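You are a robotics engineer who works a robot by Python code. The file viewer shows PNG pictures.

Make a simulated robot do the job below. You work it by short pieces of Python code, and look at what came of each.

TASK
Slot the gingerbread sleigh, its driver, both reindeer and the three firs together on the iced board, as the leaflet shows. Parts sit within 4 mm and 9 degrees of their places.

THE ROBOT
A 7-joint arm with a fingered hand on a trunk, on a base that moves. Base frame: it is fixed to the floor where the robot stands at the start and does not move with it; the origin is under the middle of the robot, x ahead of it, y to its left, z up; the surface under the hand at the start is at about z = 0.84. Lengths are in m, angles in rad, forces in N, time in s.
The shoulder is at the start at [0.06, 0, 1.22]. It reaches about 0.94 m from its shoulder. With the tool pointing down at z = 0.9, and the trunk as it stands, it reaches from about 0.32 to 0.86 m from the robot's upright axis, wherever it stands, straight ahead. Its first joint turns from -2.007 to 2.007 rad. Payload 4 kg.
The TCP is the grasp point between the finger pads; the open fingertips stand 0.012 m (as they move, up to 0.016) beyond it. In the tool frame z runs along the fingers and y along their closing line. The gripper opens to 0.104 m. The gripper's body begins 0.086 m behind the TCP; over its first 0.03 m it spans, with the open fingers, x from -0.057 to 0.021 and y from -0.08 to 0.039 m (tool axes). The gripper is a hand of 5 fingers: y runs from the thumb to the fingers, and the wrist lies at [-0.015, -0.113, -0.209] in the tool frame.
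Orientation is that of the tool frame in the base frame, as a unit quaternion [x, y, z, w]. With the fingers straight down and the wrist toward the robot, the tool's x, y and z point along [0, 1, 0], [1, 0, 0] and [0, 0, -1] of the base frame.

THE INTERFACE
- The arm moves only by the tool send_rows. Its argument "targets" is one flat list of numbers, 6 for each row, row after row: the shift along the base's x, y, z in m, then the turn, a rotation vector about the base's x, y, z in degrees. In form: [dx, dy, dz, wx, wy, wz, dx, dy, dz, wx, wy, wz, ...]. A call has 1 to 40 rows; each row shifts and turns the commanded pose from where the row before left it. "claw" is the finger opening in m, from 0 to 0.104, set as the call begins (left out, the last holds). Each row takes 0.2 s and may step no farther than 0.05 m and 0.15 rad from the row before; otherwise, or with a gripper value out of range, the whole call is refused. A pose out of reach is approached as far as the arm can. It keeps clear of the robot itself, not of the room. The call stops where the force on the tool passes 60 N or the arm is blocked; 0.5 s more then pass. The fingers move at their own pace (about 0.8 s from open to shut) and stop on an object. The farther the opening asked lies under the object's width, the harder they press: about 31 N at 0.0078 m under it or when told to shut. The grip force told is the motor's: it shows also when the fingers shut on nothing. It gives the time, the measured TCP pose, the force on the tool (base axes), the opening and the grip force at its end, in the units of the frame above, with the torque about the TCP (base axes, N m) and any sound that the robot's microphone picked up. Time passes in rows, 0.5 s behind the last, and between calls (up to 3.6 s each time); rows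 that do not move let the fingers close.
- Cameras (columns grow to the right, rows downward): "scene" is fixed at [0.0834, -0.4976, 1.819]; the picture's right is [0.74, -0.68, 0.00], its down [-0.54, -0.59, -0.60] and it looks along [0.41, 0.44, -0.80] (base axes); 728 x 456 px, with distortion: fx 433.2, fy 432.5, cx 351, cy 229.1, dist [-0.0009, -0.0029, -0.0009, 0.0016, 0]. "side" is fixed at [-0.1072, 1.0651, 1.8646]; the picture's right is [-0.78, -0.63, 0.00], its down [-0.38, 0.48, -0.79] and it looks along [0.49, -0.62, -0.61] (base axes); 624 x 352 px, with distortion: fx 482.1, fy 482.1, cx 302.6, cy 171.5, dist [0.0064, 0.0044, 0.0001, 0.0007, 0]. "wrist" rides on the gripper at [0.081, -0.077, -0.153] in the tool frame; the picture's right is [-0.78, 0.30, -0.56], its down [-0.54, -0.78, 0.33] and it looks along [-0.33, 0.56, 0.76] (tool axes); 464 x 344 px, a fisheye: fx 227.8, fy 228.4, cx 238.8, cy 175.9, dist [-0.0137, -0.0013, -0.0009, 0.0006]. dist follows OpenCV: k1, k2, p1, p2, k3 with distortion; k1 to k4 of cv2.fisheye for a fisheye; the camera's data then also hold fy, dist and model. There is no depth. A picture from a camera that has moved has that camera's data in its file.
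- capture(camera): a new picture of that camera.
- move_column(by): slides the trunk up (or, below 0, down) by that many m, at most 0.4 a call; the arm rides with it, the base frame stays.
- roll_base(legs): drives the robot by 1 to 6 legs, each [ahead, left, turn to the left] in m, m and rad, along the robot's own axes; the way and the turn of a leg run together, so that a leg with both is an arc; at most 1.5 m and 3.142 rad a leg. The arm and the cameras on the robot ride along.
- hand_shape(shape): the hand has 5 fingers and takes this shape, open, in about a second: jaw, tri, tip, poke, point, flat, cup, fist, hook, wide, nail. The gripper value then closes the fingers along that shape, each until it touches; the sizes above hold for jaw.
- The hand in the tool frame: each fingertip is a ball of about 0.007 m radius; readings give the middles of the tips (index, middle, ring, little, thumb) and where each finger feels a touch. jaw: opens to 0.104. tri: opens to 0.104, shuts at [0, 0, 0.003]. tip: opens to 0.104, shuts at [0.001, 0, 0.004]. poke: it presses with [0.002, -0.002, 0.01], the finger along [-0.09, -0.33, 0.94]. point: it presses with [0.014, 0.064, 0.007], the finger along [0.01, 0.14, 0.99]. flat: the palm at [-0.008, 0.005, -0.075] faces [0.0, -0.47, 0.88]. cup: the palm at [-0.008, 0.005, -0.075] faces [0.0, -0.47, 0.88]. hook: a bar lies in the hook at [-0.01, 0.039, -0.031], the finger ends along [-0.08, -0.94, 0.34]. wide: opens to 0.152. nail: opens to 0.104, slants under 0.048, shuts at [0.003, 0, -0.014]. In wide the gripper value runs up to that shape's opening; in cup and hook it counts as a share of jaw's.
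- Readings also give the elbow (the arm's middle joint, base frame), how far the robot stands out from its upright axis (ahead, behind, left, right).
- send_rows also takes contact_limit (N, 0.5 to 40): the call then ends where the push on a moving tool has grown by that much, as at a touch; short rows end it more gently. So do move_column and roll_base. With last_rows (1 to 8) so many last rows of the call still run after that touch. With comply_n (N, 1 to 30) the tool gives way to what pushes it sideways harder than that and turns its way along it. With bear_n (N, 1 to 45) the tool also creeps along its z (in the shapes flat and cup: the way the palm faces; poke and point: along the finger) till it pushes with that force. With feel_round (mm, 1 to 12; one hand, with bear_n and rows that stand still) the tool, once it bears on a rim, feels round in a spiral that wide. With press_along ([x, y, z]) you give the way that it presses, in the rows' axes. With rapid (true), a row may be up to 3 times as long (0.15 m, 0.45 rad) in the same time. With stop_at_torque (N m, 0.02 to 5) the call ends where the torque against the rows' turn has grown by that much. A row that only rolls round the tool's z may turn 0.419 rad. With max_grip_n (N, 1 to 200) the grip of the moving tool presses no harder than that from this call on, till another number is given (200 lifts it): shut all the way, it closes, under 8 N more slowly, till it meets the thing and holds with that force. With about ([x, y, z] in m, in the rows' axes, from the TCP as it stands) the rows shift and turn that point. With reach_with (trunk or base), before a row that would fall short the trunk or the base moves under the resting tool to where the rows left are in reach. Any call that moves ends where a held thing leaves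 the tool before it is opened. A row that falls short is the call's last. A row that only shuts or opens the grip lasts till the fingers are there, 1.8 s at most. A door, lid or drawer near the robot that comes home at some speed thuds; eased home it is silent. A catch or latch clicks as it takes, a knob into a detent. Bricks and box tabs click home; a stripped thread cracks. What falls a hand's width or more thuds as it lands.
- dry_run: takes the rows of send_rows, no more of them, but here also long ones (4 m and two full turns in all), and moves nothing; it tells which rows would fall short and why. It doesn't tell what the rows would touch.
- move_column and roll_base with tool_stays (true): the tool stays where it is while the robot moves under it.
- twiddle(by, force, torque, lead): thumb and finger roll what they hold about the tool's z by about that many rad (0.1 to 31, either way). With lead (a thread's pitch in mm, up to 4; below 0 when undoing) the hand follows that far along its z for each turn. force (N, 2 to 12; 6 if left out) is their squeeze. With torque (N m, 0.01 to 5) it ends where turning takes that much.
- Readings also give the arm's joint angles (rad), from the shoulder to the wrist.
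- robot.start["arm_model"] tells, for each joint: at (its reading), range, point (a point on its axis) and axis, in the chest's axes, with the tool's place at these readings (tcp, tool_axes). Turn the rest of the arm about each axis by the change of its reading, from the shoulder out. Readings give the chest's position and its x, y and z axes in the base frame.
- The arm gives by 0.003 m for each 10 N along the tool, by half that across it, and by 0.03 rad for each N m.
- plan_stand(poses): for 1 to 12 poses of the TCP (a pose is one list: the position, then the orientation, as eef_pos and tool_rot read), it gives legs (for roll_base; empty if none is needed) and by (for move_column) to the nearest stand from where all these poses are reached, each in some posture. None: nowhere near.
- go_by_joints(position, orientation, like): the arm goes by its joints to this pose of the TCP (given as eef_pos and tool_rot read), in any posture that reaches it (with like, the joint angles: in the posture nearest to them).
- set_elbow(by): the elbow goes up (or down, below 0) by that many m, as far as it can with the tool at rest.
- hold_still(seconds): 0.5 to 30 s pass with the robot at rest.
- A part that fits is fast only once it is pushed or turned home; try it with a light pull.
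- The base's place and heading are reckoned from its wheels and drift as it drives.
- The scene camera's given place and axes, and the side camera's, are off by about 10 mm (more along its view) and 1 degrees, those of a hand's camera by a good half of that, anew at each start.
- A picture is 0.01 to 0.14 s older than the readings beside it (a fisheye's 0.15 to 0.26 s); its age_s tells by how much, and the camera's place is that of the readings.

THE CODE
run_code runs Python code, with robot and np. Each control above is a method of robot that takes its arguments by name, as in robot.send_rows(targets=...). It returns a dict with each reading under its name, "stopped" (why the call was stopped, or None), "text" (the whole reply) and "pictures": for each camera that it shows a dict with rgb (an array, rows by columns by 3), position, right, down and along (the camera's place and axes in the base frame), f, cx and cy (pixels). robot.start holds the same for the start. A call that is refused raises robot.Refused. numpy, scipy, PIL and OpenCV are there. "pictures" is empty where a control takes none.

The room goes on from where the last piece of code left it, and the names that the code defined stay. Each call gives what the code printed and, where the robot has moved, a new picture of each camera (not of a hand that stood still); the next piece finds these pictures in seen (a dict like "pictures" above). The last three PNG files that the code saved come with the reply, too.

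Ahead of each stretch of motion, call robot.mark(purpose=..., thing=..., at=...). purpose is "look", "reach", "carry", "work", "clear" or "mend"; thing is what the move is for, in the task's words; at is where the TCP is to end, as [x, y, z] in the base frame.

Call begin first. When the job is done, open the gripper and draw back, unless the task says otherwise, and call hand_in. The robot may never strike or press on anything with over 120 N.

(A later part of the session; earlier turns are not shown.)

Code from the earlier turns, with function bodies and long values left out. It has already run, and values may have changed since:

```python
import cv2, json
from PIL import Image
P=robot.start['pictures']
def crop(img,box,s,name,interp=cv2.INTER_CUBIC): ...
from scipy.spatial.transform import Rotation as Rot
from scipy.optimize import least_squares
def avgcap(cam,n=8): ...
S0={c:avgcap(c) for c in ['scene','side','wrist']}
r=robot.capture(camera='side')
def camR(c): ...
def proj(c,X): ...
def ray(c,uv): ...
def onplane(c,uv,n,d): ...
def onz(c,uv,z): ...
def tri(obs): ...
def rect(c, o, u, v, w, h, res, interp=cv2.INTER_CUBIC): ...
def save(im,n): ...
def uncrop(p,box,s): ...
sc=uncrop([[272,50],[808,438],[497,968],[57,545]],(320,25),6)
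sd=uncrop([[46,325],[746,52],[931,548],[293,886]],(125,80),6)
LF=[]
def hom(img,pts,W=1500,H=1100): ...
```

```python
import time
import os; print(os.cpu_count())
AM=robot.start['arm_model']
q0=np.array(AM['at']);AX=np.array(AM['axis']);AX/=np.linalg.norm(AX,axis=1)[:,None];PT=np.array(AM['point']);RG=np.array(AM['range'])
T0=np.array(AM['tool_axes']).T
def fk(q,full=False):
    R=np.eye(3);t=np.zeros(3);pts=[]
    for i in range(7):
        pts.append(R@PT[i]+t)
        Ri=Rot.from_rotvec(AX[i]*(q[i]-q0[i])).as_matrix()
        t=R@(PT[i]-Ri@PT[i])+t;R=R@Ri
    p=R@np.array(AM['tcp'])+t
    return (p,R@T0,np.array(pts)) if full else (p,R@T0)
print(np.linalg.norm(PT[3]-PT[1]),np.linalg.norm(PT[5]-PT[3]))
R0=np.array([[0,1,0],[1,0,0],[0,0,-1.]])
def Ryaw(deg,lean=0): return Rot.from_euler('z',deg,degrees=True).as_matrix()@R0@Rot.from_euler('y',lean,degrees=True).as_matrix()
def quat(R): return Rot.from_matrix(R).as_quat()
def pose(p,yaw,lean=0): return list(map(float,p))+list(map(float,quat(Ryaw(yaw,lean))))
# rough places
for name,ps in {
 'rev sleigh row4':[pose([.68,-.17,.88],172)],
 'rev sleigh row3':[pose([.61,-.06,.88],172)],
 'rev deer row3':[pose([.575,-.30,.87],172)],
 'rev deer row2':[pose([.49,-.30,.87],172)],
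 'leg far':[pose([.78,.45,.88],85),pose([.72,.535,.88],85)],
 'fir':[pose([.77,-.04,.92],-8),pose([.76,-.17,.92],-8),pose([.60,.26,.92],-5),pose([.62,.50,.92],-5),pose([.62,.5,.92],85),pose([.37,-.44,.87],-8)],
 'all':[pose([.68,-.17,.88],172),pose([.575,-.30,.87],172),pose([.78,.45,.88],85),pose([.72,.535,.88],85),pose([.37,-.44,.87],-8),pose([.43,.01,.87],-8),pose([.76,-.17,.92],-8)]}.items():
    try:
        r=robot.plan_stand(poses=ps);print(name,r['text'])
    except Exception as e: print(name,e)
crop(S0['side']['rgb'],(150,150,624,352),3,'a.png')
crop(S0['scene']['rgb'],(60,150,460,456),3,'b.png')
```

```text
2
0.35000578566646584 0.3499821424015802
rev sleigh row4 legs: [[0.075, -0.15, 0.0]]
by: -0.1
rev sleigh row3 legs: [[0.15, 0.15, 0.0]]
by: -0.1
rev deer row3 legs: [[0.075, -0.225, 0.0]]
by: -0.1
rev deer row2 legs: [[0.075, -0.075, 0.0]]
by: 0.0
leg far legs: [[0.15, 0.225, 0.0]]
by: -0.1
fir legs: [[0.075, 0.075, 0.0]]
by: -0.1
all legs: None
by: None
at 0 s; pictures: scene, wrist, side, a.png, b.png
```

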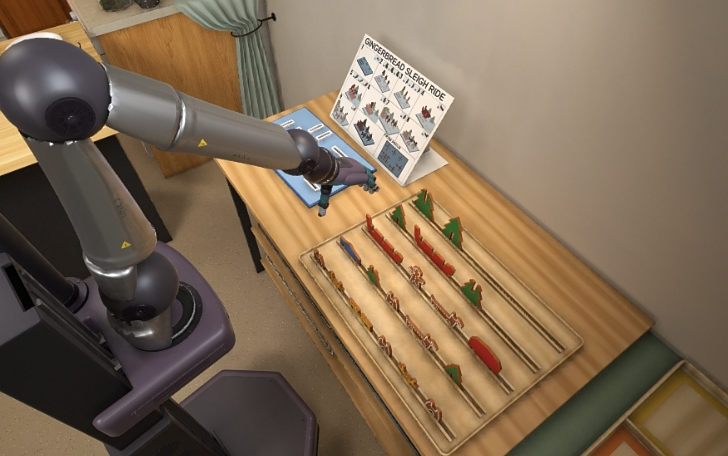

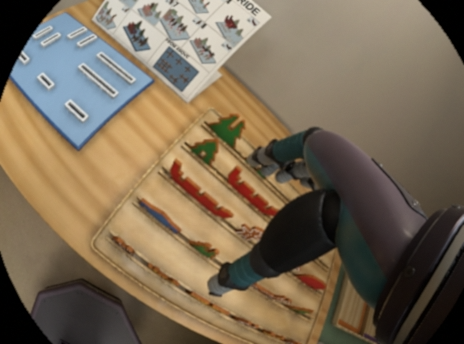

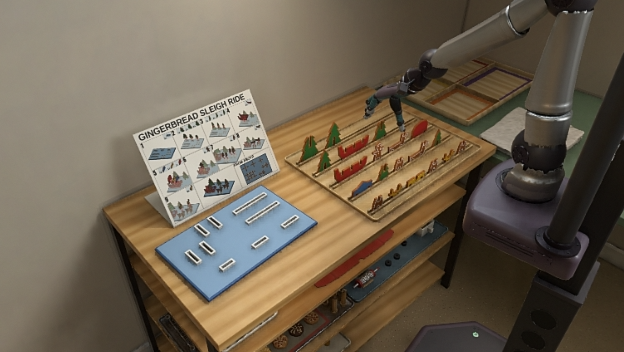

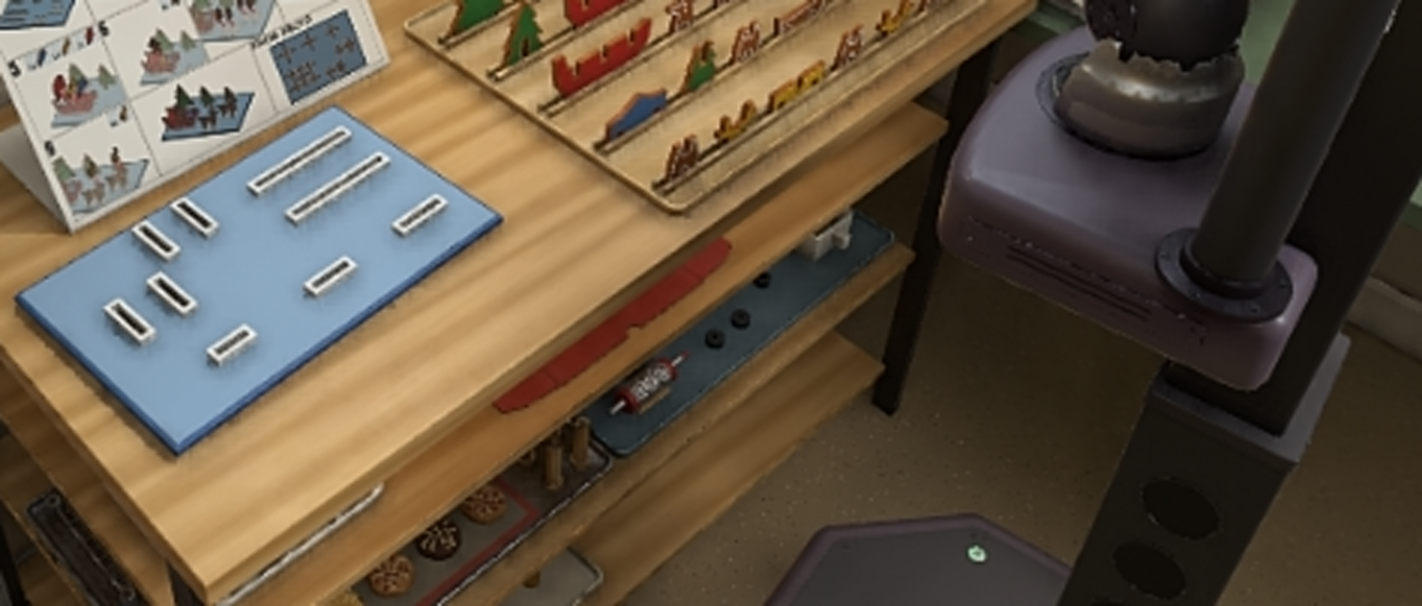

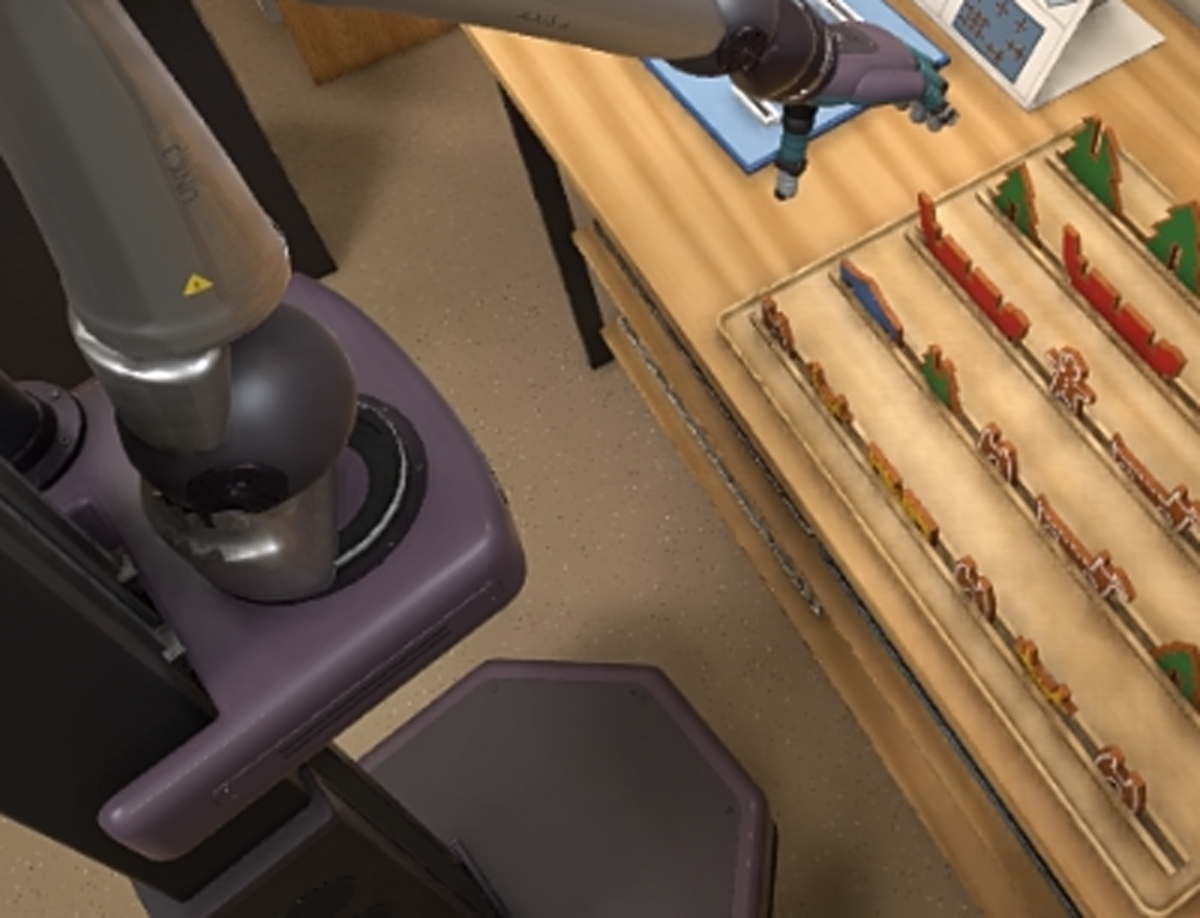

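```python
U=uncrop
sa=lambda p:U(p,(290,175),4); sb=lambda p:U(p,(275,95),6); sb2=lambda p:U(p,(145,175),7); wc=lambda p:U(p,(0,0),3)
sb3=lambda p:U(p,(150,150),3); sa3=lambda p:U(p,(60,150),3)
OBS={
'lTL':dict(scene=sc[0],side=sd[0]),'lTR':dict(scene=sc[1],side=sd[1],wrist=wc([815,50])),
'lBR':dict(scene=sc[2],side=sd[2],wrist=wc([565,306])),'lBL':dict(scene=sc[3],side=sd[3],wrist=wc([276,58])),
'g1L':dict(scene=sa([87,318]),side=sb([565,705]),wrist=wc([327,705])),
'g2L':dict(scene=sa([192,262]),side=sb([447,627]),wrist=wc([408,603])),
'g3L':dict(scene=sa([293,209]),side=sb([335,552]),wrist=wc([480,510])),
'g4L':dict(scene=sa([388,158]),side=sb([230,482]),wrist=wc([550,433])),
'g5L':dict(scene=sa([481,108]),side=sb([133,415]),wrist=wc([608,370])),
'g1R':dict(scene=sa([652,1055]),side=sb([1182,300])),
'g2R':dict(scene=sa([772,958]),side=sb([1052,243]),wrist=wc([930,948])),
'g3R':dict(scene=sa([885,868]),side=sb([942,190])),
'g4R':dict(scene=sa([992,780]),side=sb([843,142])),
'tipL':dict(scene=sa([672,170]),side=sb([355,163])),
'tipM':dict(scene=sa([443,120]),side=sb([298,328]),wrist=wc([652,418])),
'tipS':dict(scene=sa([668,758]),side=sb([983,205]),wrist=wc([938,930])),
'sl3':dict(scene=sa([312,158]),side=sb([365,445]),wrist=wc([532,482])),
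'sl4':dict(scene=sa([506,203]),side=sb([388,305]),wrist=wc([712,502])),
'bNR':dict(scene=sa([80,120]),side=sb2([1203,328]),wrist=wc([236,440])),
'bFR':dict(scene=U([335,862],(320,25),6),side=sb2([812,70]),wrist=wc([458,240])),
'bFL':dict(side=sb2([76,515]),wrist=wc([196,36])),
'thumb':dict(scene=sa([127,152]),side=sb([765,205]),wrist=wc([648,858])),
}
def adj(c,x):
    c=dict(c);R=Rot.from_rotvec(x[3:6]).as_matrix()@camR(c)
    c['position']=c['position']+x[:3];c['right'],c['down'],c['along']=R.T;return c
names=list(OBS);cams=['scene','side','wrist']
X0=np.array([tri([(S0[k],uv) for k,uv in OBS[n].items()])[0] for n in names])
thumbW=np.array([0.48,-0.0185,1.1258])+R0@np.array([-0.0004,-0.0596,0.0016])
def res(x):
    C={k:adj(S0[k],x[6*i:6*i+6]) for i,k in enumerate(cams)};X=x[18:].reshape(-1,3);r=[]
    for n,Xi in zip(names,X):
        for k,uv in OBS[n].items(): r+=list((proj(C[k],Xi)-uv)/0.6)
    r+=list(x[:3]/.01)+list(x[3:6]/.012)+list(x[6:9]/.01)+list(x[9:12]/.012)+list(x[12:15]/.005)+list(x[15:18]/.007)
    r+=list((X[names.index('thumb')]-thumbW)/.002)
    g=[X[names.index(n),2] for n in names if n[0]=='g'];r+=list((np.array(g)-np.mean(g))/.001)
    g=[X[names.index(n),2] for n in names if n[0]=='b'];r+=list((np.array(g)-np.mean(g))/.001)
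    return np.array(r)
s=least_squares(res,np.r_[np.zeros(18),X0.ravel()],loss='soft_l1',x_scale='jac')
print(s.cost,s.x[:18].reshape(3,6).round(4))
C0={k:adj(S0[k],s.x[6*i:6*i+6]) for i,k in enumerate(cams)}
PW=dict(zip(names,s.x[18:].reshape(-1,3)))
for n in names: print(n,PW[n].round(4),[ (proj(C0[k],PW[n])-uv).round(1).tolist() for k,uv in OBS[n].items()])
save(np.vstack([rect(C0[k],[0.95,0.65,0.845],[0,-1,0],[-1,0,0],1.25,0.65,0.001) for k in ['scene','side']]),'c.png')
```

```text
26.21521662406298 [[-0.0147  0.008   0.0014  0.0088 -0.0114 -0.0013]
 [ 0.0014 -0.0016  0.0016 -0.0037 -0.0078  0.0112]
 [ 0.0016  0.0021 -0.0003 -0.0054  0.0059  0.0013]]
lTL [1.0207 0.4722 1.1083] [[0.1, -0.3], [0.2, 0.3]]
lTR [0.9584 0.0579 1.1087] [[-0.2, 0.0], [-0.2, -0.3], [0.0, 0.2]]
lBR [0.8135 0.0798 0.8471] [[-0.1, 0.1], [-0.4, -1.1], [-0.2, 0.3]]
lBL [0.8756 0.4954 0.845 ] [[0.1, 0.2], [-0.3, -0.6], [-0.5, 0.2]]
g1L [0.4444 0.0695 0.8512] [[0.6, 0.1], [1.3, 0.3], [-0.2, -0.3]]
g2L [0.5278 0.056  0.8511] [[0.6, 0.3], [1.4, 0.1], [-0.4, -0.5]]
g3L [0.6116 0.0448 0.8509] [[-0.0, -0.2], [1.3, 0.5], [0.2, -0.3]]
g4L [0.6963 0.0314 0.851 ] [[0.5, -0.2], [1.3, 0.4], [-0.1, -0.2]]
g5L [0.7815 0.0187 0.851 ] [[0.3, -0.2], [0.8, 0.5], [-0.0, -0.3]]
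g1R [ 0.3626 -0.4822  0.8511] [[-0.2, 0.3], [-1.6, -0.1]]
g2R [ 0.4488 -0.4945  0.8505] [[0.1, -0.5], [0.0, 0.1], [0.7, 1.1]]
g3R [ 0.5321 -0.5083  0.8509] [[0.1, -0.2], [0.3, 0.1]]
g4R [ 0.6166 -0.5211  0.8511] [[-0.1, 0.3], [-0.7, -0.2]]
tipL [ 0.7559 -0.1552  0.9539] [[-0.0, 0.0], [-0.0, -0.1]]
tipM [ 0.6921 -0.015   0.9369] [[0.1, -0.6], [-0.3, -0.1], [-0.1, 0.6]]
tipS [ 0.46   -0.3964  0.9256] [[-0.1, 0.1], [0.3, -0.5], [-0.2, -0.3]]
sl3 [0.6122 0.0297 0.9194] [[-0.1, 0.1], [-0.4, -0.3], [-0.0, 0.1]]
sl4 [ 0.6794 -0.085   0.9195] [[-0.3, 0.1], [-0.2, 0.3], [0.4, -0.0]]
bNR [0.5505 0.211  0.8534] [[-0.6, 0.1], [-1.2, -0.2], [0.2, 0.3]]
bFR [0.8015 0.1877 0.8534] [[-0.4, 0.1], [-0.1, 0.3], [0.5, -0.1]]
bFL [0.8376 0.5877 0.8531] [[-0.0, -0.3], [-0.2, -0.0]]
thumb [ 0.4204 -0.0194  1.1241] [[-0.2, -0.0], [-0.1, 0.1], [0.0, 0.0]]
at 0 s; pictures: c.png
```

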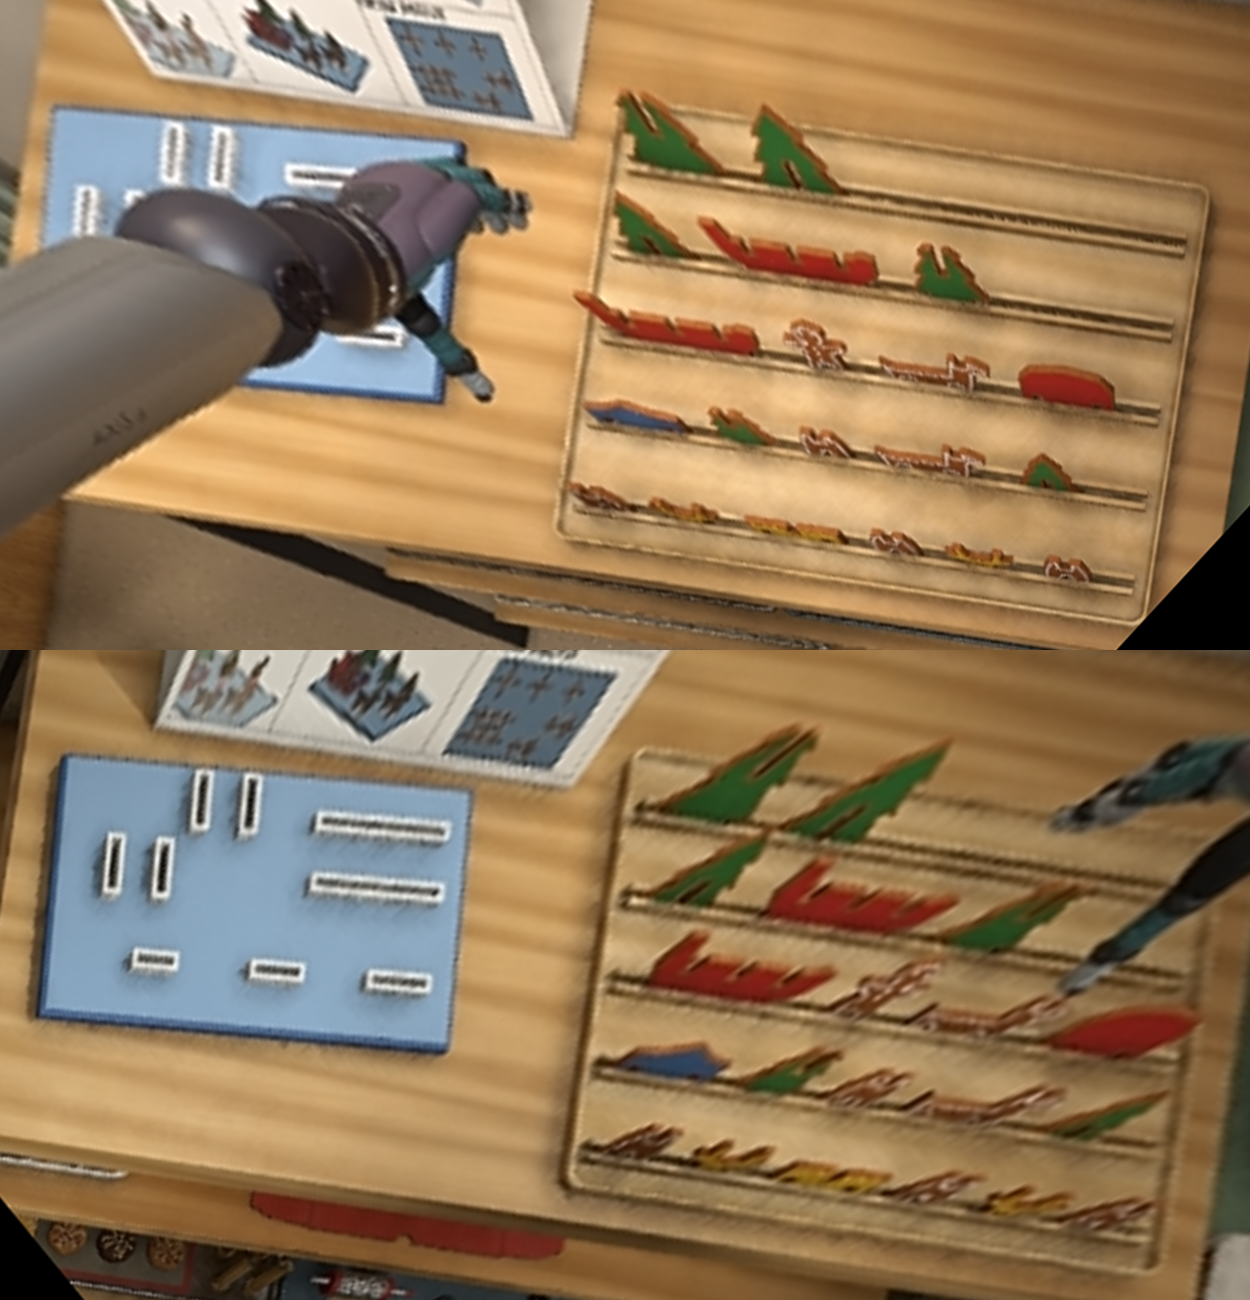

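```python
from PIL import ImageDraw
d=np.mean([PW[f'g{i}L']-PW[f'g{i}R'] for i in (1,2,3,4)],0);tyaw=np.degrees(np.arctan2(-d[0],d[1]));print(tyaw,np.linalg.norm(d))
def axes(yaw):
    a=np.radians(yaw);return np.array([np.cos(a),np.sin(a),0]),np.array([-np.sin(a),np.cos(a),0])
tn,tu=axes(tyaw);EZ=np.array([0,0,1.])
for i in range(1,6): print(i,PW[f'g{i}L']@tn,PW[f'g{i}L']@tu)
def grid(im,x0,y0,res,step=0.01,sx=1,sy=-1,lab=2):
    im=Image.fromarray(im);D=ImageDraw.Draw(im,'RGBA');W,H=im.size
    xs=sorted([x0,x0+sx*W*res]);ys=sorted([y0,y0+sy*H*res])
    for k in range(int(np.ceil(xs[0]/step)),int(xs[1]/step)+1):
        px=(k*step-x0)/res*sx;D.line([px,0,px,H],fill=(0,255,255,70 if k%lab==0 else 30))
        if k%lab==0:D.text((px+1,1),f'{k*step*1000:.0f}',fill=(255,255,255,255))
    for k in range(int(np.ceil(ys[0]/step)),int(ys[1]/step)+1):
        py=(k*step-y0)/res*sy;D.line([0,py,W,py],fill=(0,255,255,70 if k%lab==0 else 30))
        if k%lab==0:D.text((1,py+1),f'{k*step*1000:.0f}',fill=(255,255,255,255))
    return np.array(im)
GN=[0.4299+0.085*i for i in range(5)]
def rowview(c,n,u0,w,res,z0=0.965,h=0.13,g=True):
    im=rect(c,tn*n+tu*u0+EZ*z0,-tu,-EZ,w,h,res)
    return grid(im,u0,z0,res,sx=-1) if g else im
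save(np.vstack([rowview(C0['side'],n-0.003,0.15,0.56,0.0004,h=0.125) for n in GN[::-1]]),'a.png')
save(np.vstack([rowview(C0['scene'],n-0.003,0.15,0.56,0.0004,h=0.125) for n in GN[::-1]]),'b.png')
```

```text
-8.247755783269978 0.5577168891125168
1 0.429868660130419 0.13251831866873107
2 0.5143205178851197 0.13111831976730912
3 0.5988841718367957 0.13211696355629104
4 0.6845944046906323 0.1309129301289785
5 0.770705763152149 0.13061615385887113
at 0 s; pictures: a.png, b.png
```

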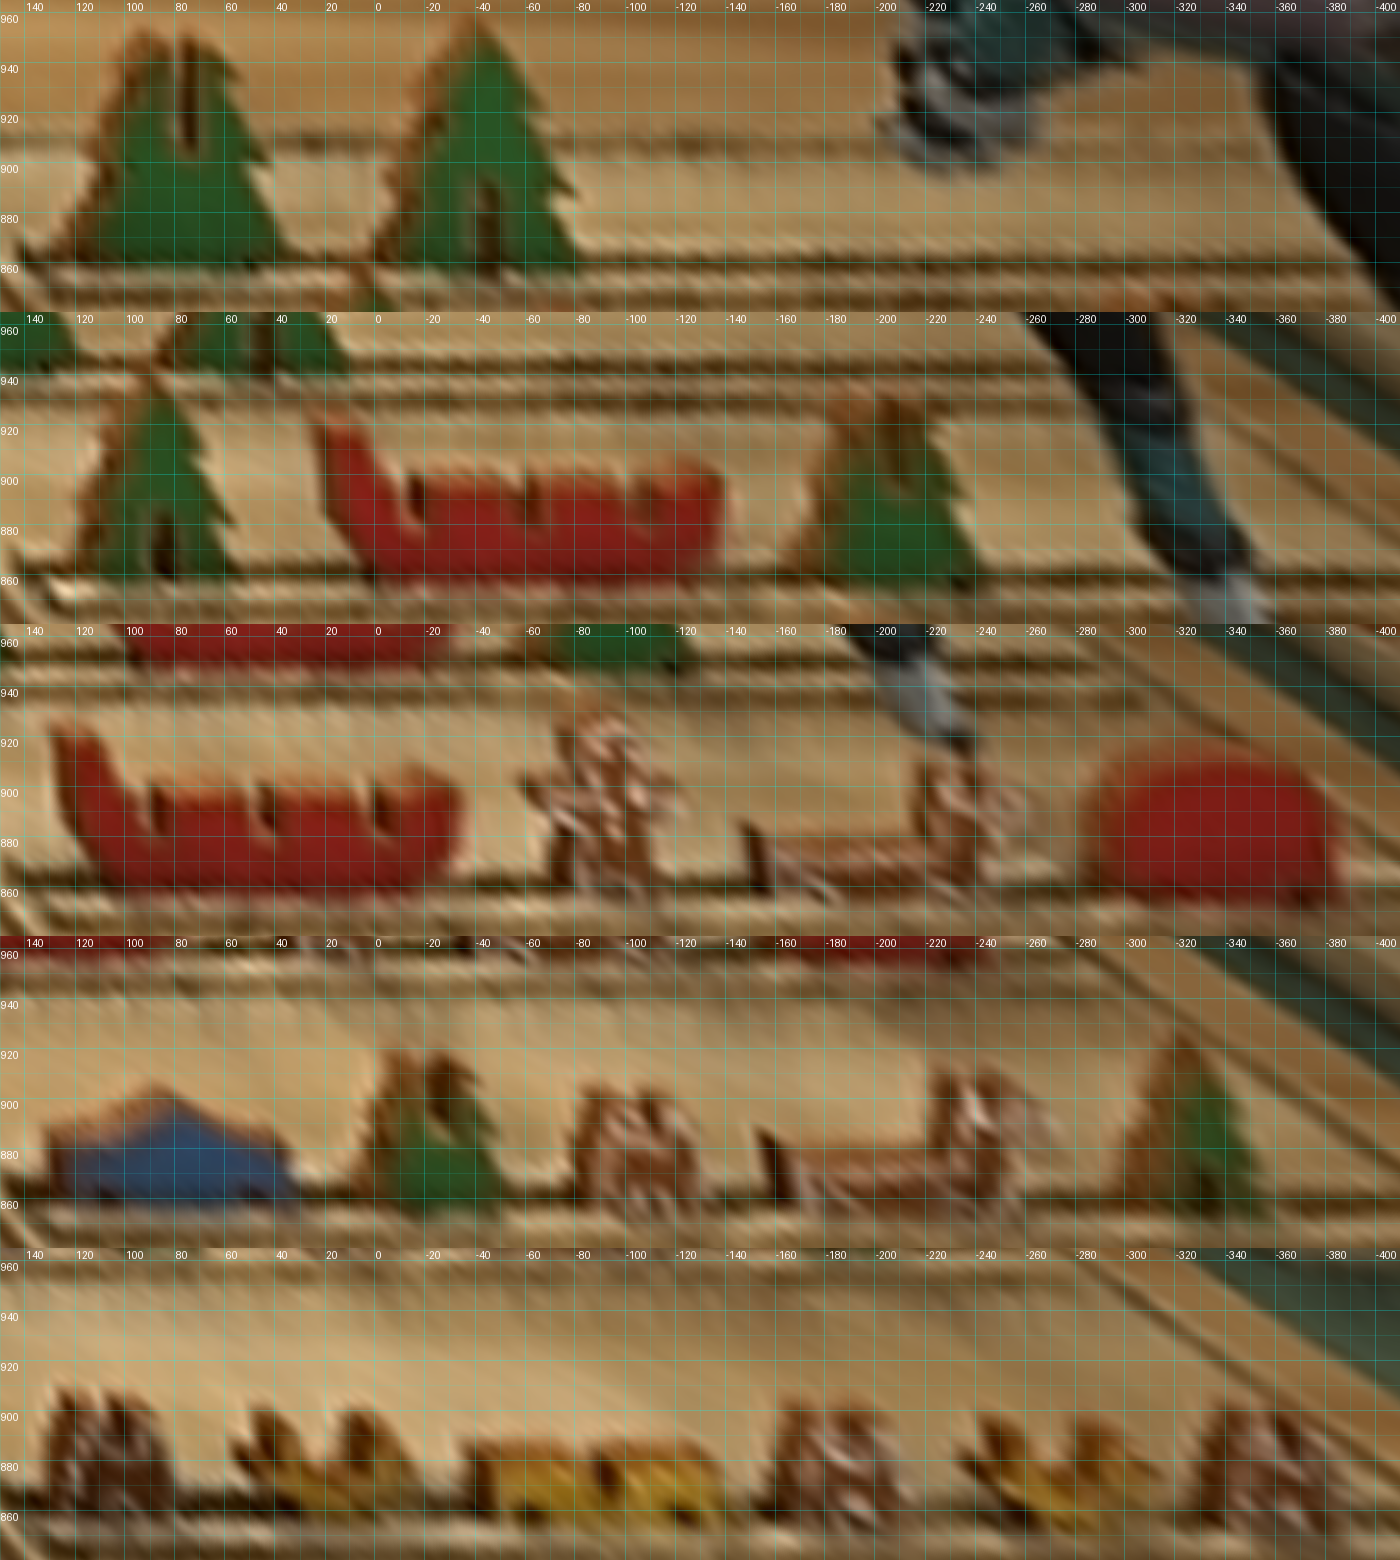

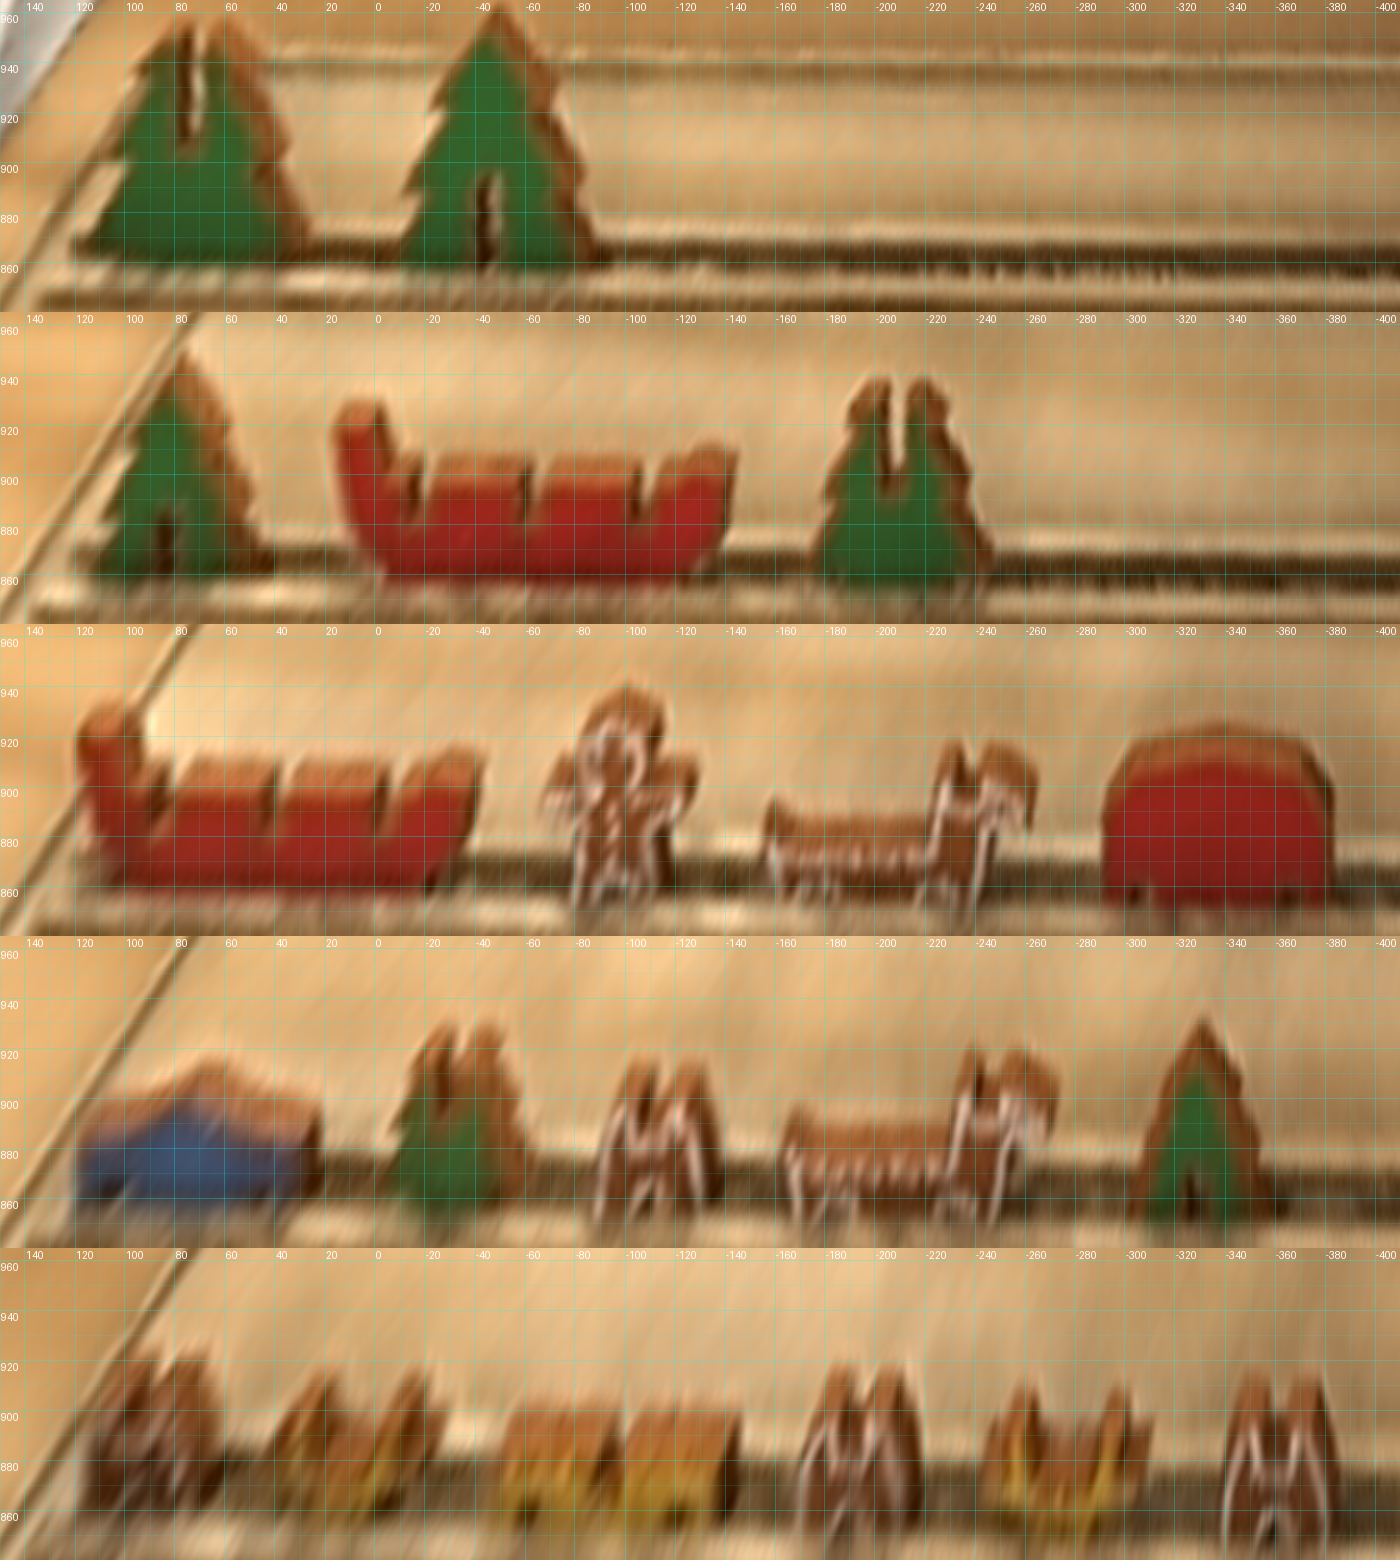

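```python
sl_side={'firL':[1015,323],'firM':[806,465],'firS':[577,625],'slN':[823,258],'slF':[735,196],'dAh':[488,328],'dAf':[399,383],'dBh':[435,506],'dBf':[337,570]}
sl_wr={'firL':[229,331],'firM':[137,243],'slN':[294,238],'slF':[349,200],'dAh':[260,119],'dAf':[231,98],'dBh':[152,117],'dBf':[129,96]}
for k in sl_side:
    if k in sl_wr:
        X,e=tri([(C0['side'],sb2(sl_side[k])),(C0['wrist'],wc(sl_wr[k]))]);print(k,X.round(4),e)
SL={k:onz(C0['side'],sb2(v),0.864)[0] for k,v in sl_side.items()}
for k,v in SL.items():print(k,v.round(4),round(v@tn,4),round(v@tu,4))
# shelves' right front corners and the base
for nm,p in dict(top=[1035,5],s1=[947,125],s2=[913,258],s3=[884,368],foot=[885,412]).items():
    print(nm,[ (onplane(C0['side'],sb3(p),tn,n)[0]@np.array([tn,tu,EZ]).T).round(3) for n in (0.35,0.367,0.39)])
for nm,(p,q) in dict(b1=([655,668],[820,528]),b2=([770,810],[975,515])).items():
    print(nm,tri([(C0['scene'],sa3(p)),(C0['side'],sb3(q))]))
print(tri([(C0['scene'],sa3([770,810])),(C0['side'],sb3([820,528]))]))
# elevation view along the table's front
save(np.vstack([grid(rect(C0[k],tn*0.367+tu*0.8+EZ*0.9,-tu,-EZ,1.4,0.9,0.0012),0.8,0.9,0.0012,step=0.05,sx=-1) for k in ['scene','side']]),'a.png')
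```

```text
firL [0.6054 0.2669 0.864 ] [array([-0.1, -0.1]), array([-0.1,  0.1])]
firM [0.6164 0.3857 0.8638] [array([0., 0.]), array([ 0., -0.])]
slN [0.6998 0.2874 0.8623] [array([-0.1, -0.1]), array([-0.1,  0.1])]
slF [0.7605 0.2815 0.8619] [array([-0.2, -0.3]), array([-0.2,  0.3])]
dAh [0.7796 0.4129 0.8641] [array([-0.1, -0.1]), array([-0.1,  0.1])]
dAf [0.7837 0.4593 0.8631] [array([0., 0.]), array([ 0. , -0.1])]
dBh [0.7176 0.4977 0.8636] [array([0., 0.]), array([ 0., -0.])]
dBf [0.7227 0.5452 0.8626] [array([-0. , -0.1]), array([-0. ,  0.1])]
firL [0.6051 0.2669 0.864 ] 0.5605 0.351
firM [0.6164 0.3857 0.864 ] 0.5547 0.4702
firS [0.6261 0.5055 0.864 ] 0.5471 0.5901
slN [0.6979 0.2889 0.864 ] 0.6493 0.386
slF [0.7573 0.2837 0.864 ] 0.7088 0.3894
dAh [0.7792 0.413  0.864 ] 0.7119 0.5205
dAf [0.7831 0.4597 0.864 ] 0.7091 0.5673
dBh [0.7174 0.4979 0.864 ] 0.6385 0.5957
dBf [0.7212 0.546  0.864 ] 0.6355 0.6439
top [array([ 0.35 , -0.471,  0.838]), array([ 0.367, -0.513,  0.81 ]), array([ 0.39 , -0.57 ,  0.771])]
s1 [array([ 0.35 , -0.315,  0.734]), array([ 0.367, -0.353,  0.702]), array([ 0.39 , -0.404,  0.659])]
s2 [array([ 0.35 , -0.317,  0.505]), array([ 0.367, -0.355,  0.467]), array([ 0.39 , -0.407,  0.415])]
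s3 [array([ 0.35 , -0.316,  0.289]), array([ 0.367, -0.354,  0.245]), array([ 0.39 , -0.406,  0.185])]
foot [array([ 0.35 , -0.357,  0.16 ]), array([ 0.367, -0.396,  0.112]), array([ 0.39 , -0.449,  0.047])]
b1 (array([0.22245759, 0.0285391 , 0.42833262]), [array([-1.9,  2.1]), array([-2.2, -1.4])])
b2 (array([ 0.16372043, -0.15472886,  0.36905439]), [array([-17.2,  17.5]), array([-18. , -11.6])])
(array([ 0.25567986, -0.11764971,  0.22509639]), [array([ 0.6, -0.8]), array([0.7, 0.4])])
at 0 s; pictures: a.png
```

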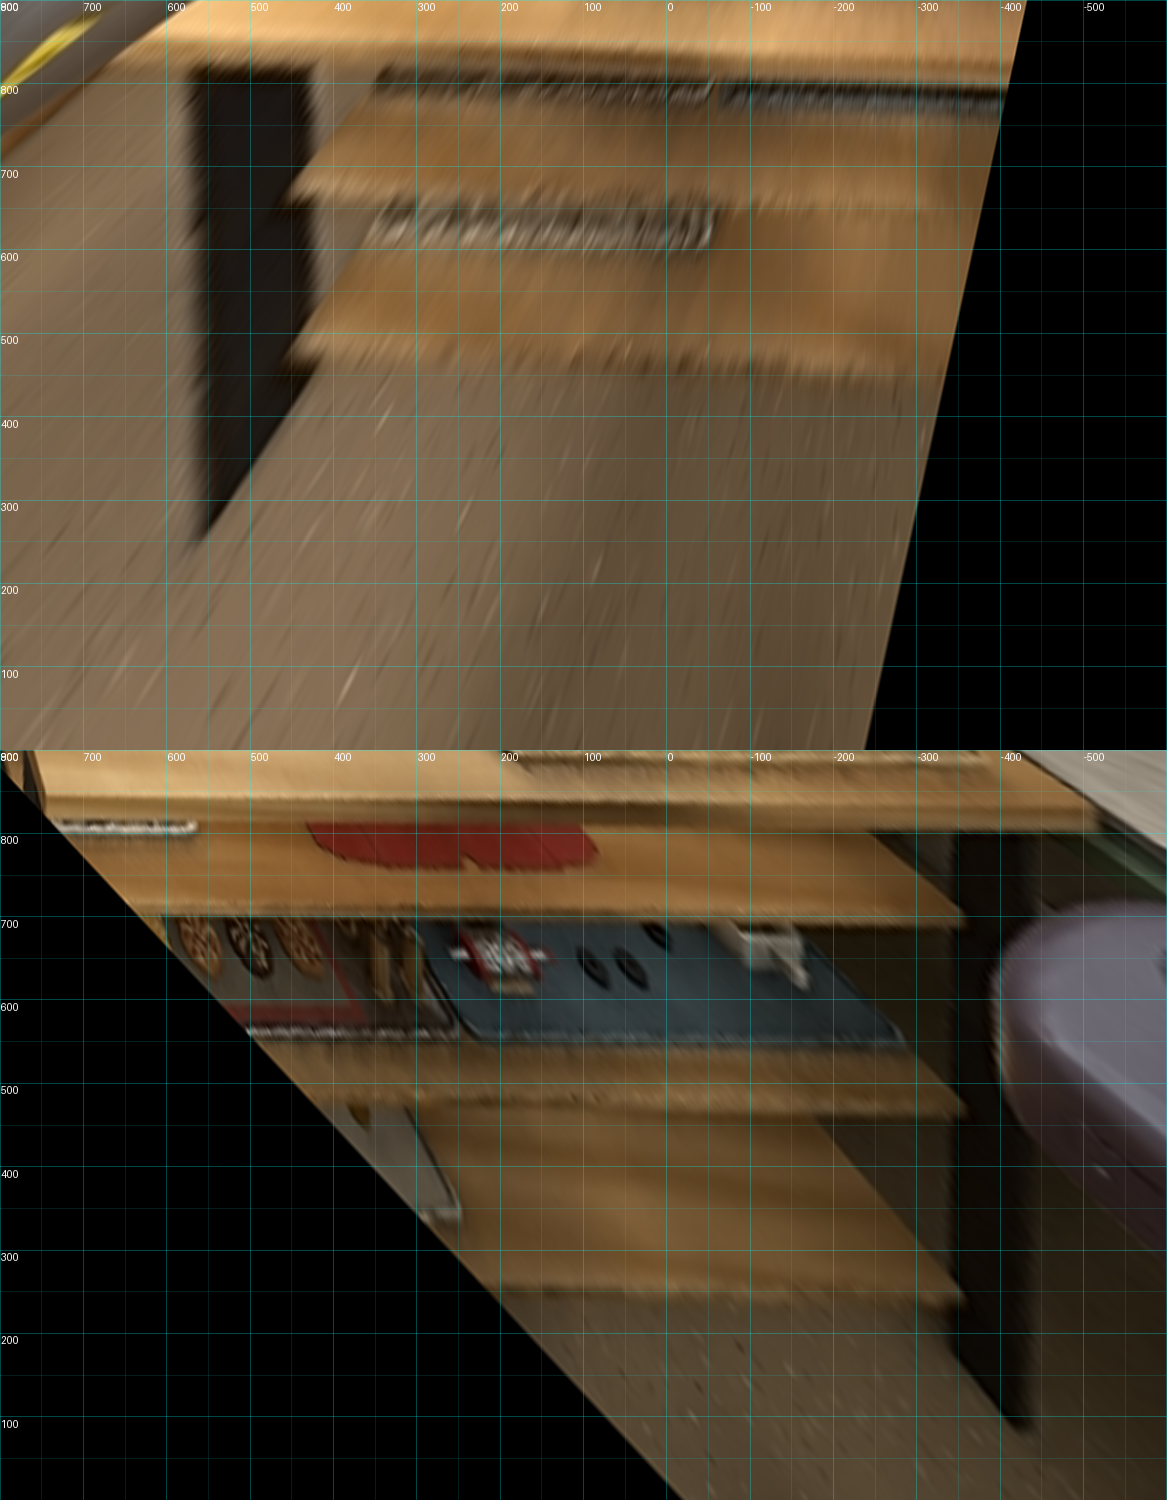

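```python
for z in (0.95,1.0,1.05): print('chest front',onz(C0['scene'],[sa3([520,560]),sa3([440,400])],z).round(3))
def W(n,u,z): return tn*n+tu*u+EZ*z
cur_p=np.array(robot.start['eef_pos']);cur_R=Rot.from_quat(robot.start['tool_rot']).as_matrix()
byaw=-5.2
def dry(seq,stand,dz=0,verbose=True):
    # seq: list of (world pos, yaw); stand=(n,u,heading)
    Rs=Rot.from_euler('z',-stand[2],degrees=True).as_matrix();o=W(stand[0],stand[1],0)
    p=cur_p.copy();y=0;rows=[]
    for P_,Y in seq:
        q=Rs@(P_-o)-EZ*dz;yy=Y-stand[2]
        n=max(1,int(np.ceil(abs(yy-y)/60)))
        for i in range(n): rows+=list((q-p)/n)+[0,0,(yy-y)/n]
        p=q;y=yy
    r=robot.dry_run(targets=[float(v) for v in rows]);return r['text']
st=(0.10,0.14,tyaw)
for dz in (0,-0.06):
  for sg in (1,-1):
    for nm,(n,u) in dict(slB=(.685,-.04),slA=(.6,.065),dA=(.6,-.2),dB=(.515,-.21)).items():
        print(dz,sg,nm,dry([(W(.5,.2,1.02),tyaw),(W(n,u,.97),tyaw+180*sg),(W(n,u,.875),tyaw+180*sg)],st,dz))
```

```text
chest front [[ 0.146 -0.037  0.95 ]
 [ 0.174  0.116  0.95 ]]
chest front [[ 0.142 -0.063  1.   ]
 [ 0.168  0.081  1.   ]]
chest front [[ 0.137 -0.089  1.05 ]
 [ 0.162  0.046  1.05 ]]
0 1 slB every row is in reach
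fingertips at the last pose, as now bent (base frame): [[0.526, -0.187, 0.872], [0.525, -0.17, 0.871], [0.525, -0.153, 0.875], [0.527, -0.138, 0.894], [0.643, -0.181, 0.873]]
0 1 slA every row is in reach
fingertips at the last pose, as now bent (base frame): [[0.441, -0.082, 0.872], [0.44, -0.065, 0.871], [0.44, -0.048, 0.875], [0.442, -0.033, 0.894], [0.558, -0.076, 0.873]]
0 1 dA every row is in reach
fingertips at the last pose, as now bent (base frame): [[0.441, -0.347, 0.872], [0.44, -0.33, 0.871], [0.44, -0.313, 0.875], [0.442, -0.298, 0.894], [0.558, -0.341, 0.873]]
0 1 dB every row is in reach
fingertips at the last pose, as now bent (base frame): [[0.356, -0.357, 0.872], [0.355, -0.34, 0.871], [0.355, -0.323, 0.875], [0.357, -0.308, 0.894], [0.473, -0.351, 0.873]]
0 -1 slB every row is in reach
fingertips at the last pose, as now bent (base frame): [[0.526, -0.187, 0.872], [0.525, -0.17, 0.871], [0.525, -0.153, 0.875], [0.527, -0.138, 0.894], [0.643, -0.181, 0.873]]
0 -1 slA every row is in reach
fingertips at the last pose, as now bent (base frame): [[0.441, -0.082, 0.872], [0.44, -0.065, 0.871], [0.44, -0.048, 0.875], [0.442, -0.033, 0.894], [0.558, -0.076, 0.873]]
0 -1 dA every row is in reach
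fingertips at the last pose, as now bent (base frame): [[0.441, -0.347, 0.872], [0.44, -0.33, 0.871], [0.44, -0.313, 0.875], [0.442, -0.298, 0.894], [0.558, -0.341, 0.873]]
0 -1 dB every row is in reach
fingertips at the last pose, as now bent (base frame): [[0.356, -0.357, 0.872], [0.355, -0.34, 0.871], [0.355, -0.323, 0.875], [0.357, -0.308, 0.894], [0.473, -0.351, 0.873]]
-0.06 1 slB every row is in reach
fingertips at the last pose, as now bent (base frame): [[0.526, -0.187, 0.932], [0.525, -0.17, 0.931], [0.525, -0.153, 0.935], [0.527, -0.138, 0.954], [0.643, -0.181, 0.933]]
-0.06 1 slA every row is in reach
fingertips at the last pose, as now bent (base frame): [[0.441, -0.082, 0.932], [0.44, -0.065, 0.931], [0.44, -0.048, 0.935], [0.442, -0.033, 0.954], [0.558, -0.076, 0.933]]
-0.06 1 dA every row is in reach
fingertips at the last pose, as now bent (base frame): [[0.441, -0.347, 0.932], [0.44, -0.33, 0.931], [0.44, -0.313, 0.935], [0.442, -0.298, 0.954], [0.558, -0.341, 0.933]]
-0.06 1 dB every row is in reach
fingertips at the last pose, as now bent (base frame): [[0.356, -0.357, 0.932], [0.355, -0.34, 0.931], [0.355, -0.323, 0.935], [0.357, -0.308, 0.954], [0.473, -0.351, 0.933]]
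-0.06 -1 slB every row is in reach
fingertips at the last pose, as now bent (base frame): [[0.526, -0.187, 0.932], [0.525, -0.17, 0.931], [0.525, -0.153, 0.935], [0.527, -0.138, 0.954], [0.643, -0.181, 0.933]]
-0.06 -1 slA every row is in reach
fingertips at the last pose, as now bent (base frame): [[0.441, -0.082, 0.932], [0.44, -0.065, 0.931], [0.44, -0.048, 0.935], [0.442, -0.033, 0.954], [0.558, -0.076, 0.933]]
-0.06 -1 dA every row is in reach
fingertips at the last pose, as now bent (base frame): [[0.441, -0.347, 0.932], [0.44, -0.33, 0.931], [0.44, -0.313, 0.935], [0.442, -0.298, 0.954], [0.558, -0.341, 0.933]]
-0.06 -1 dB every row is in reach
fingertips at the last pose, as now bent (base frame): [[0.356, -0.357, 0.932], [0.355, -0.34, 0.931], [0.355, -0.323, 0.935], [0.357, -0.308, 0.954], [0.473, -0.351, 0.933]]
at 0 s; pictures: scene, wrist, side
```

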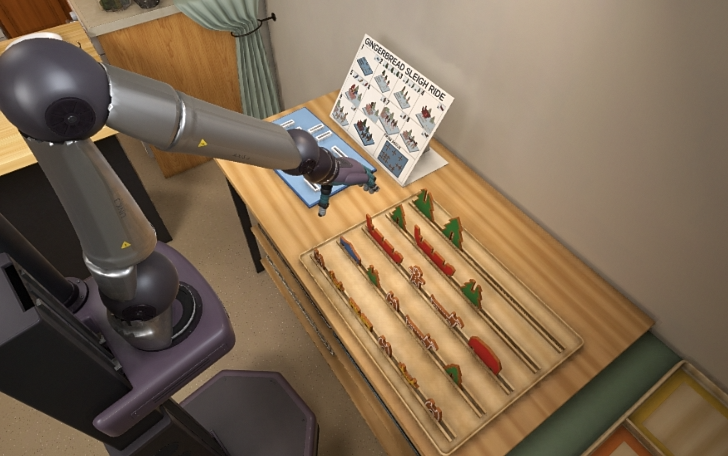

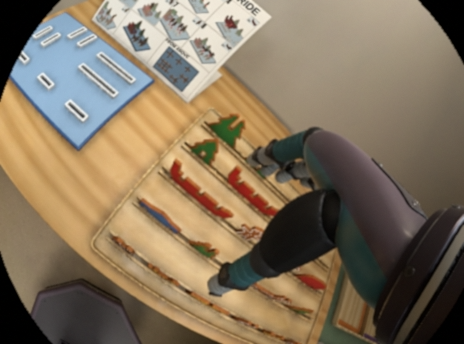

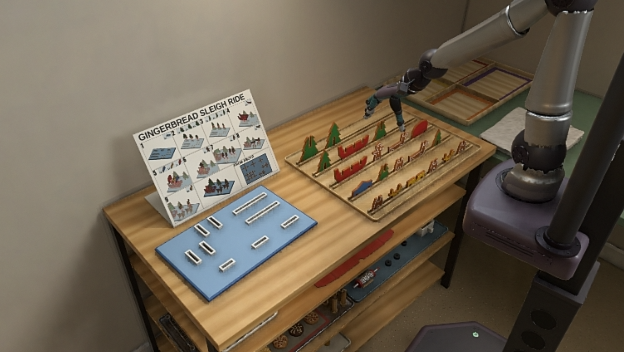

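```python
def d1(t): return t.split('\nfingertips')[0]
for st in [(0.10,0.16,tyaw),(0.08,0.16,tyaw),(0.08,0.19,tyaw)]:
  print(st)
  for nm,(n,u,y,z) in dict(antA=(.707,.605,byaw+90,.93),antB=(.633,.68,byaw+90,.93),legA=(.709,.567,byaw+90,.89),firS=(.547,.59,byaw+90,.92),firS0=(.547,.59,byaw,.9),dB=(.635,.63,byaw,.9),
        slB=(.685,-.04,tyaw+180,.875),dA=(.6,-.2,tyaw+180,.87),back=(.6,-.335,tyaw,.89),leg=(.43,-.357,tyaw,.88),leg1=(.43,.103,tyaw,.88),firLu=(.77,-.045,tyaw,.92),firMl=(.685,-.206,tyaw,.9)).items():
    print('  ',nm,d1(dry([(W(.5,.2,1.02),tyaw),(W(n,u,z+.09),y),(W(n,u,z),y)],st,0)))
```

```text
(0.1, 0.16, np.float64(-8.247755783269978))
   antA every row is in reach
   antB every row is in reach
   legA every row is in reach
   firS every row is in reach
   firS0 every row is in reach
   dB every row is in reach
   slB every row is in reach
   dA every row is in reach
   back every row is in reach
   leg every row is in reach
   leg1 every row is in reach
   firLu every row is in reach
   firMl every row is in reach
(0.08, 0.16, np.float64(-8.247755783269978))
   antA every row is in reach
   antB every row is in reach
   legA every row is in reach
   firS every row is in reach
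   firS0 every row is in reach
   dB every row is in reach
   slB every row is in reach
   dA every row is in reach
   back every row is in reach
   leg every row is in reach
   leg1 every row is in reach
   firLu every row is in reach
   firMl every row is in reach
(0.08, 0.19, np.float64(-8.247755783269978))
   antA every row is in reach
   antB every row is in reach
   legA every row is in reach
   firS every row is in reach
   firS0 every row is in reach
   dB every row is in reach
   slB would fall short: row 5 (row 5: joint 4, 6 at its end (1 is at the shoulder); short by 0.02 m and 0.0 rad; the last pose is in reach with the trunk moved by -0.05 m; with reach_with the robot looks for a place from which the rows are in reach)
   dA every row is in reach
   back every row is in reach
   leg every row is in reach
   leg1 every row is in reach
   firLu every row is in reach
   firMl every row is in reach
at 0 s; pictures: scene, wrist, side
```

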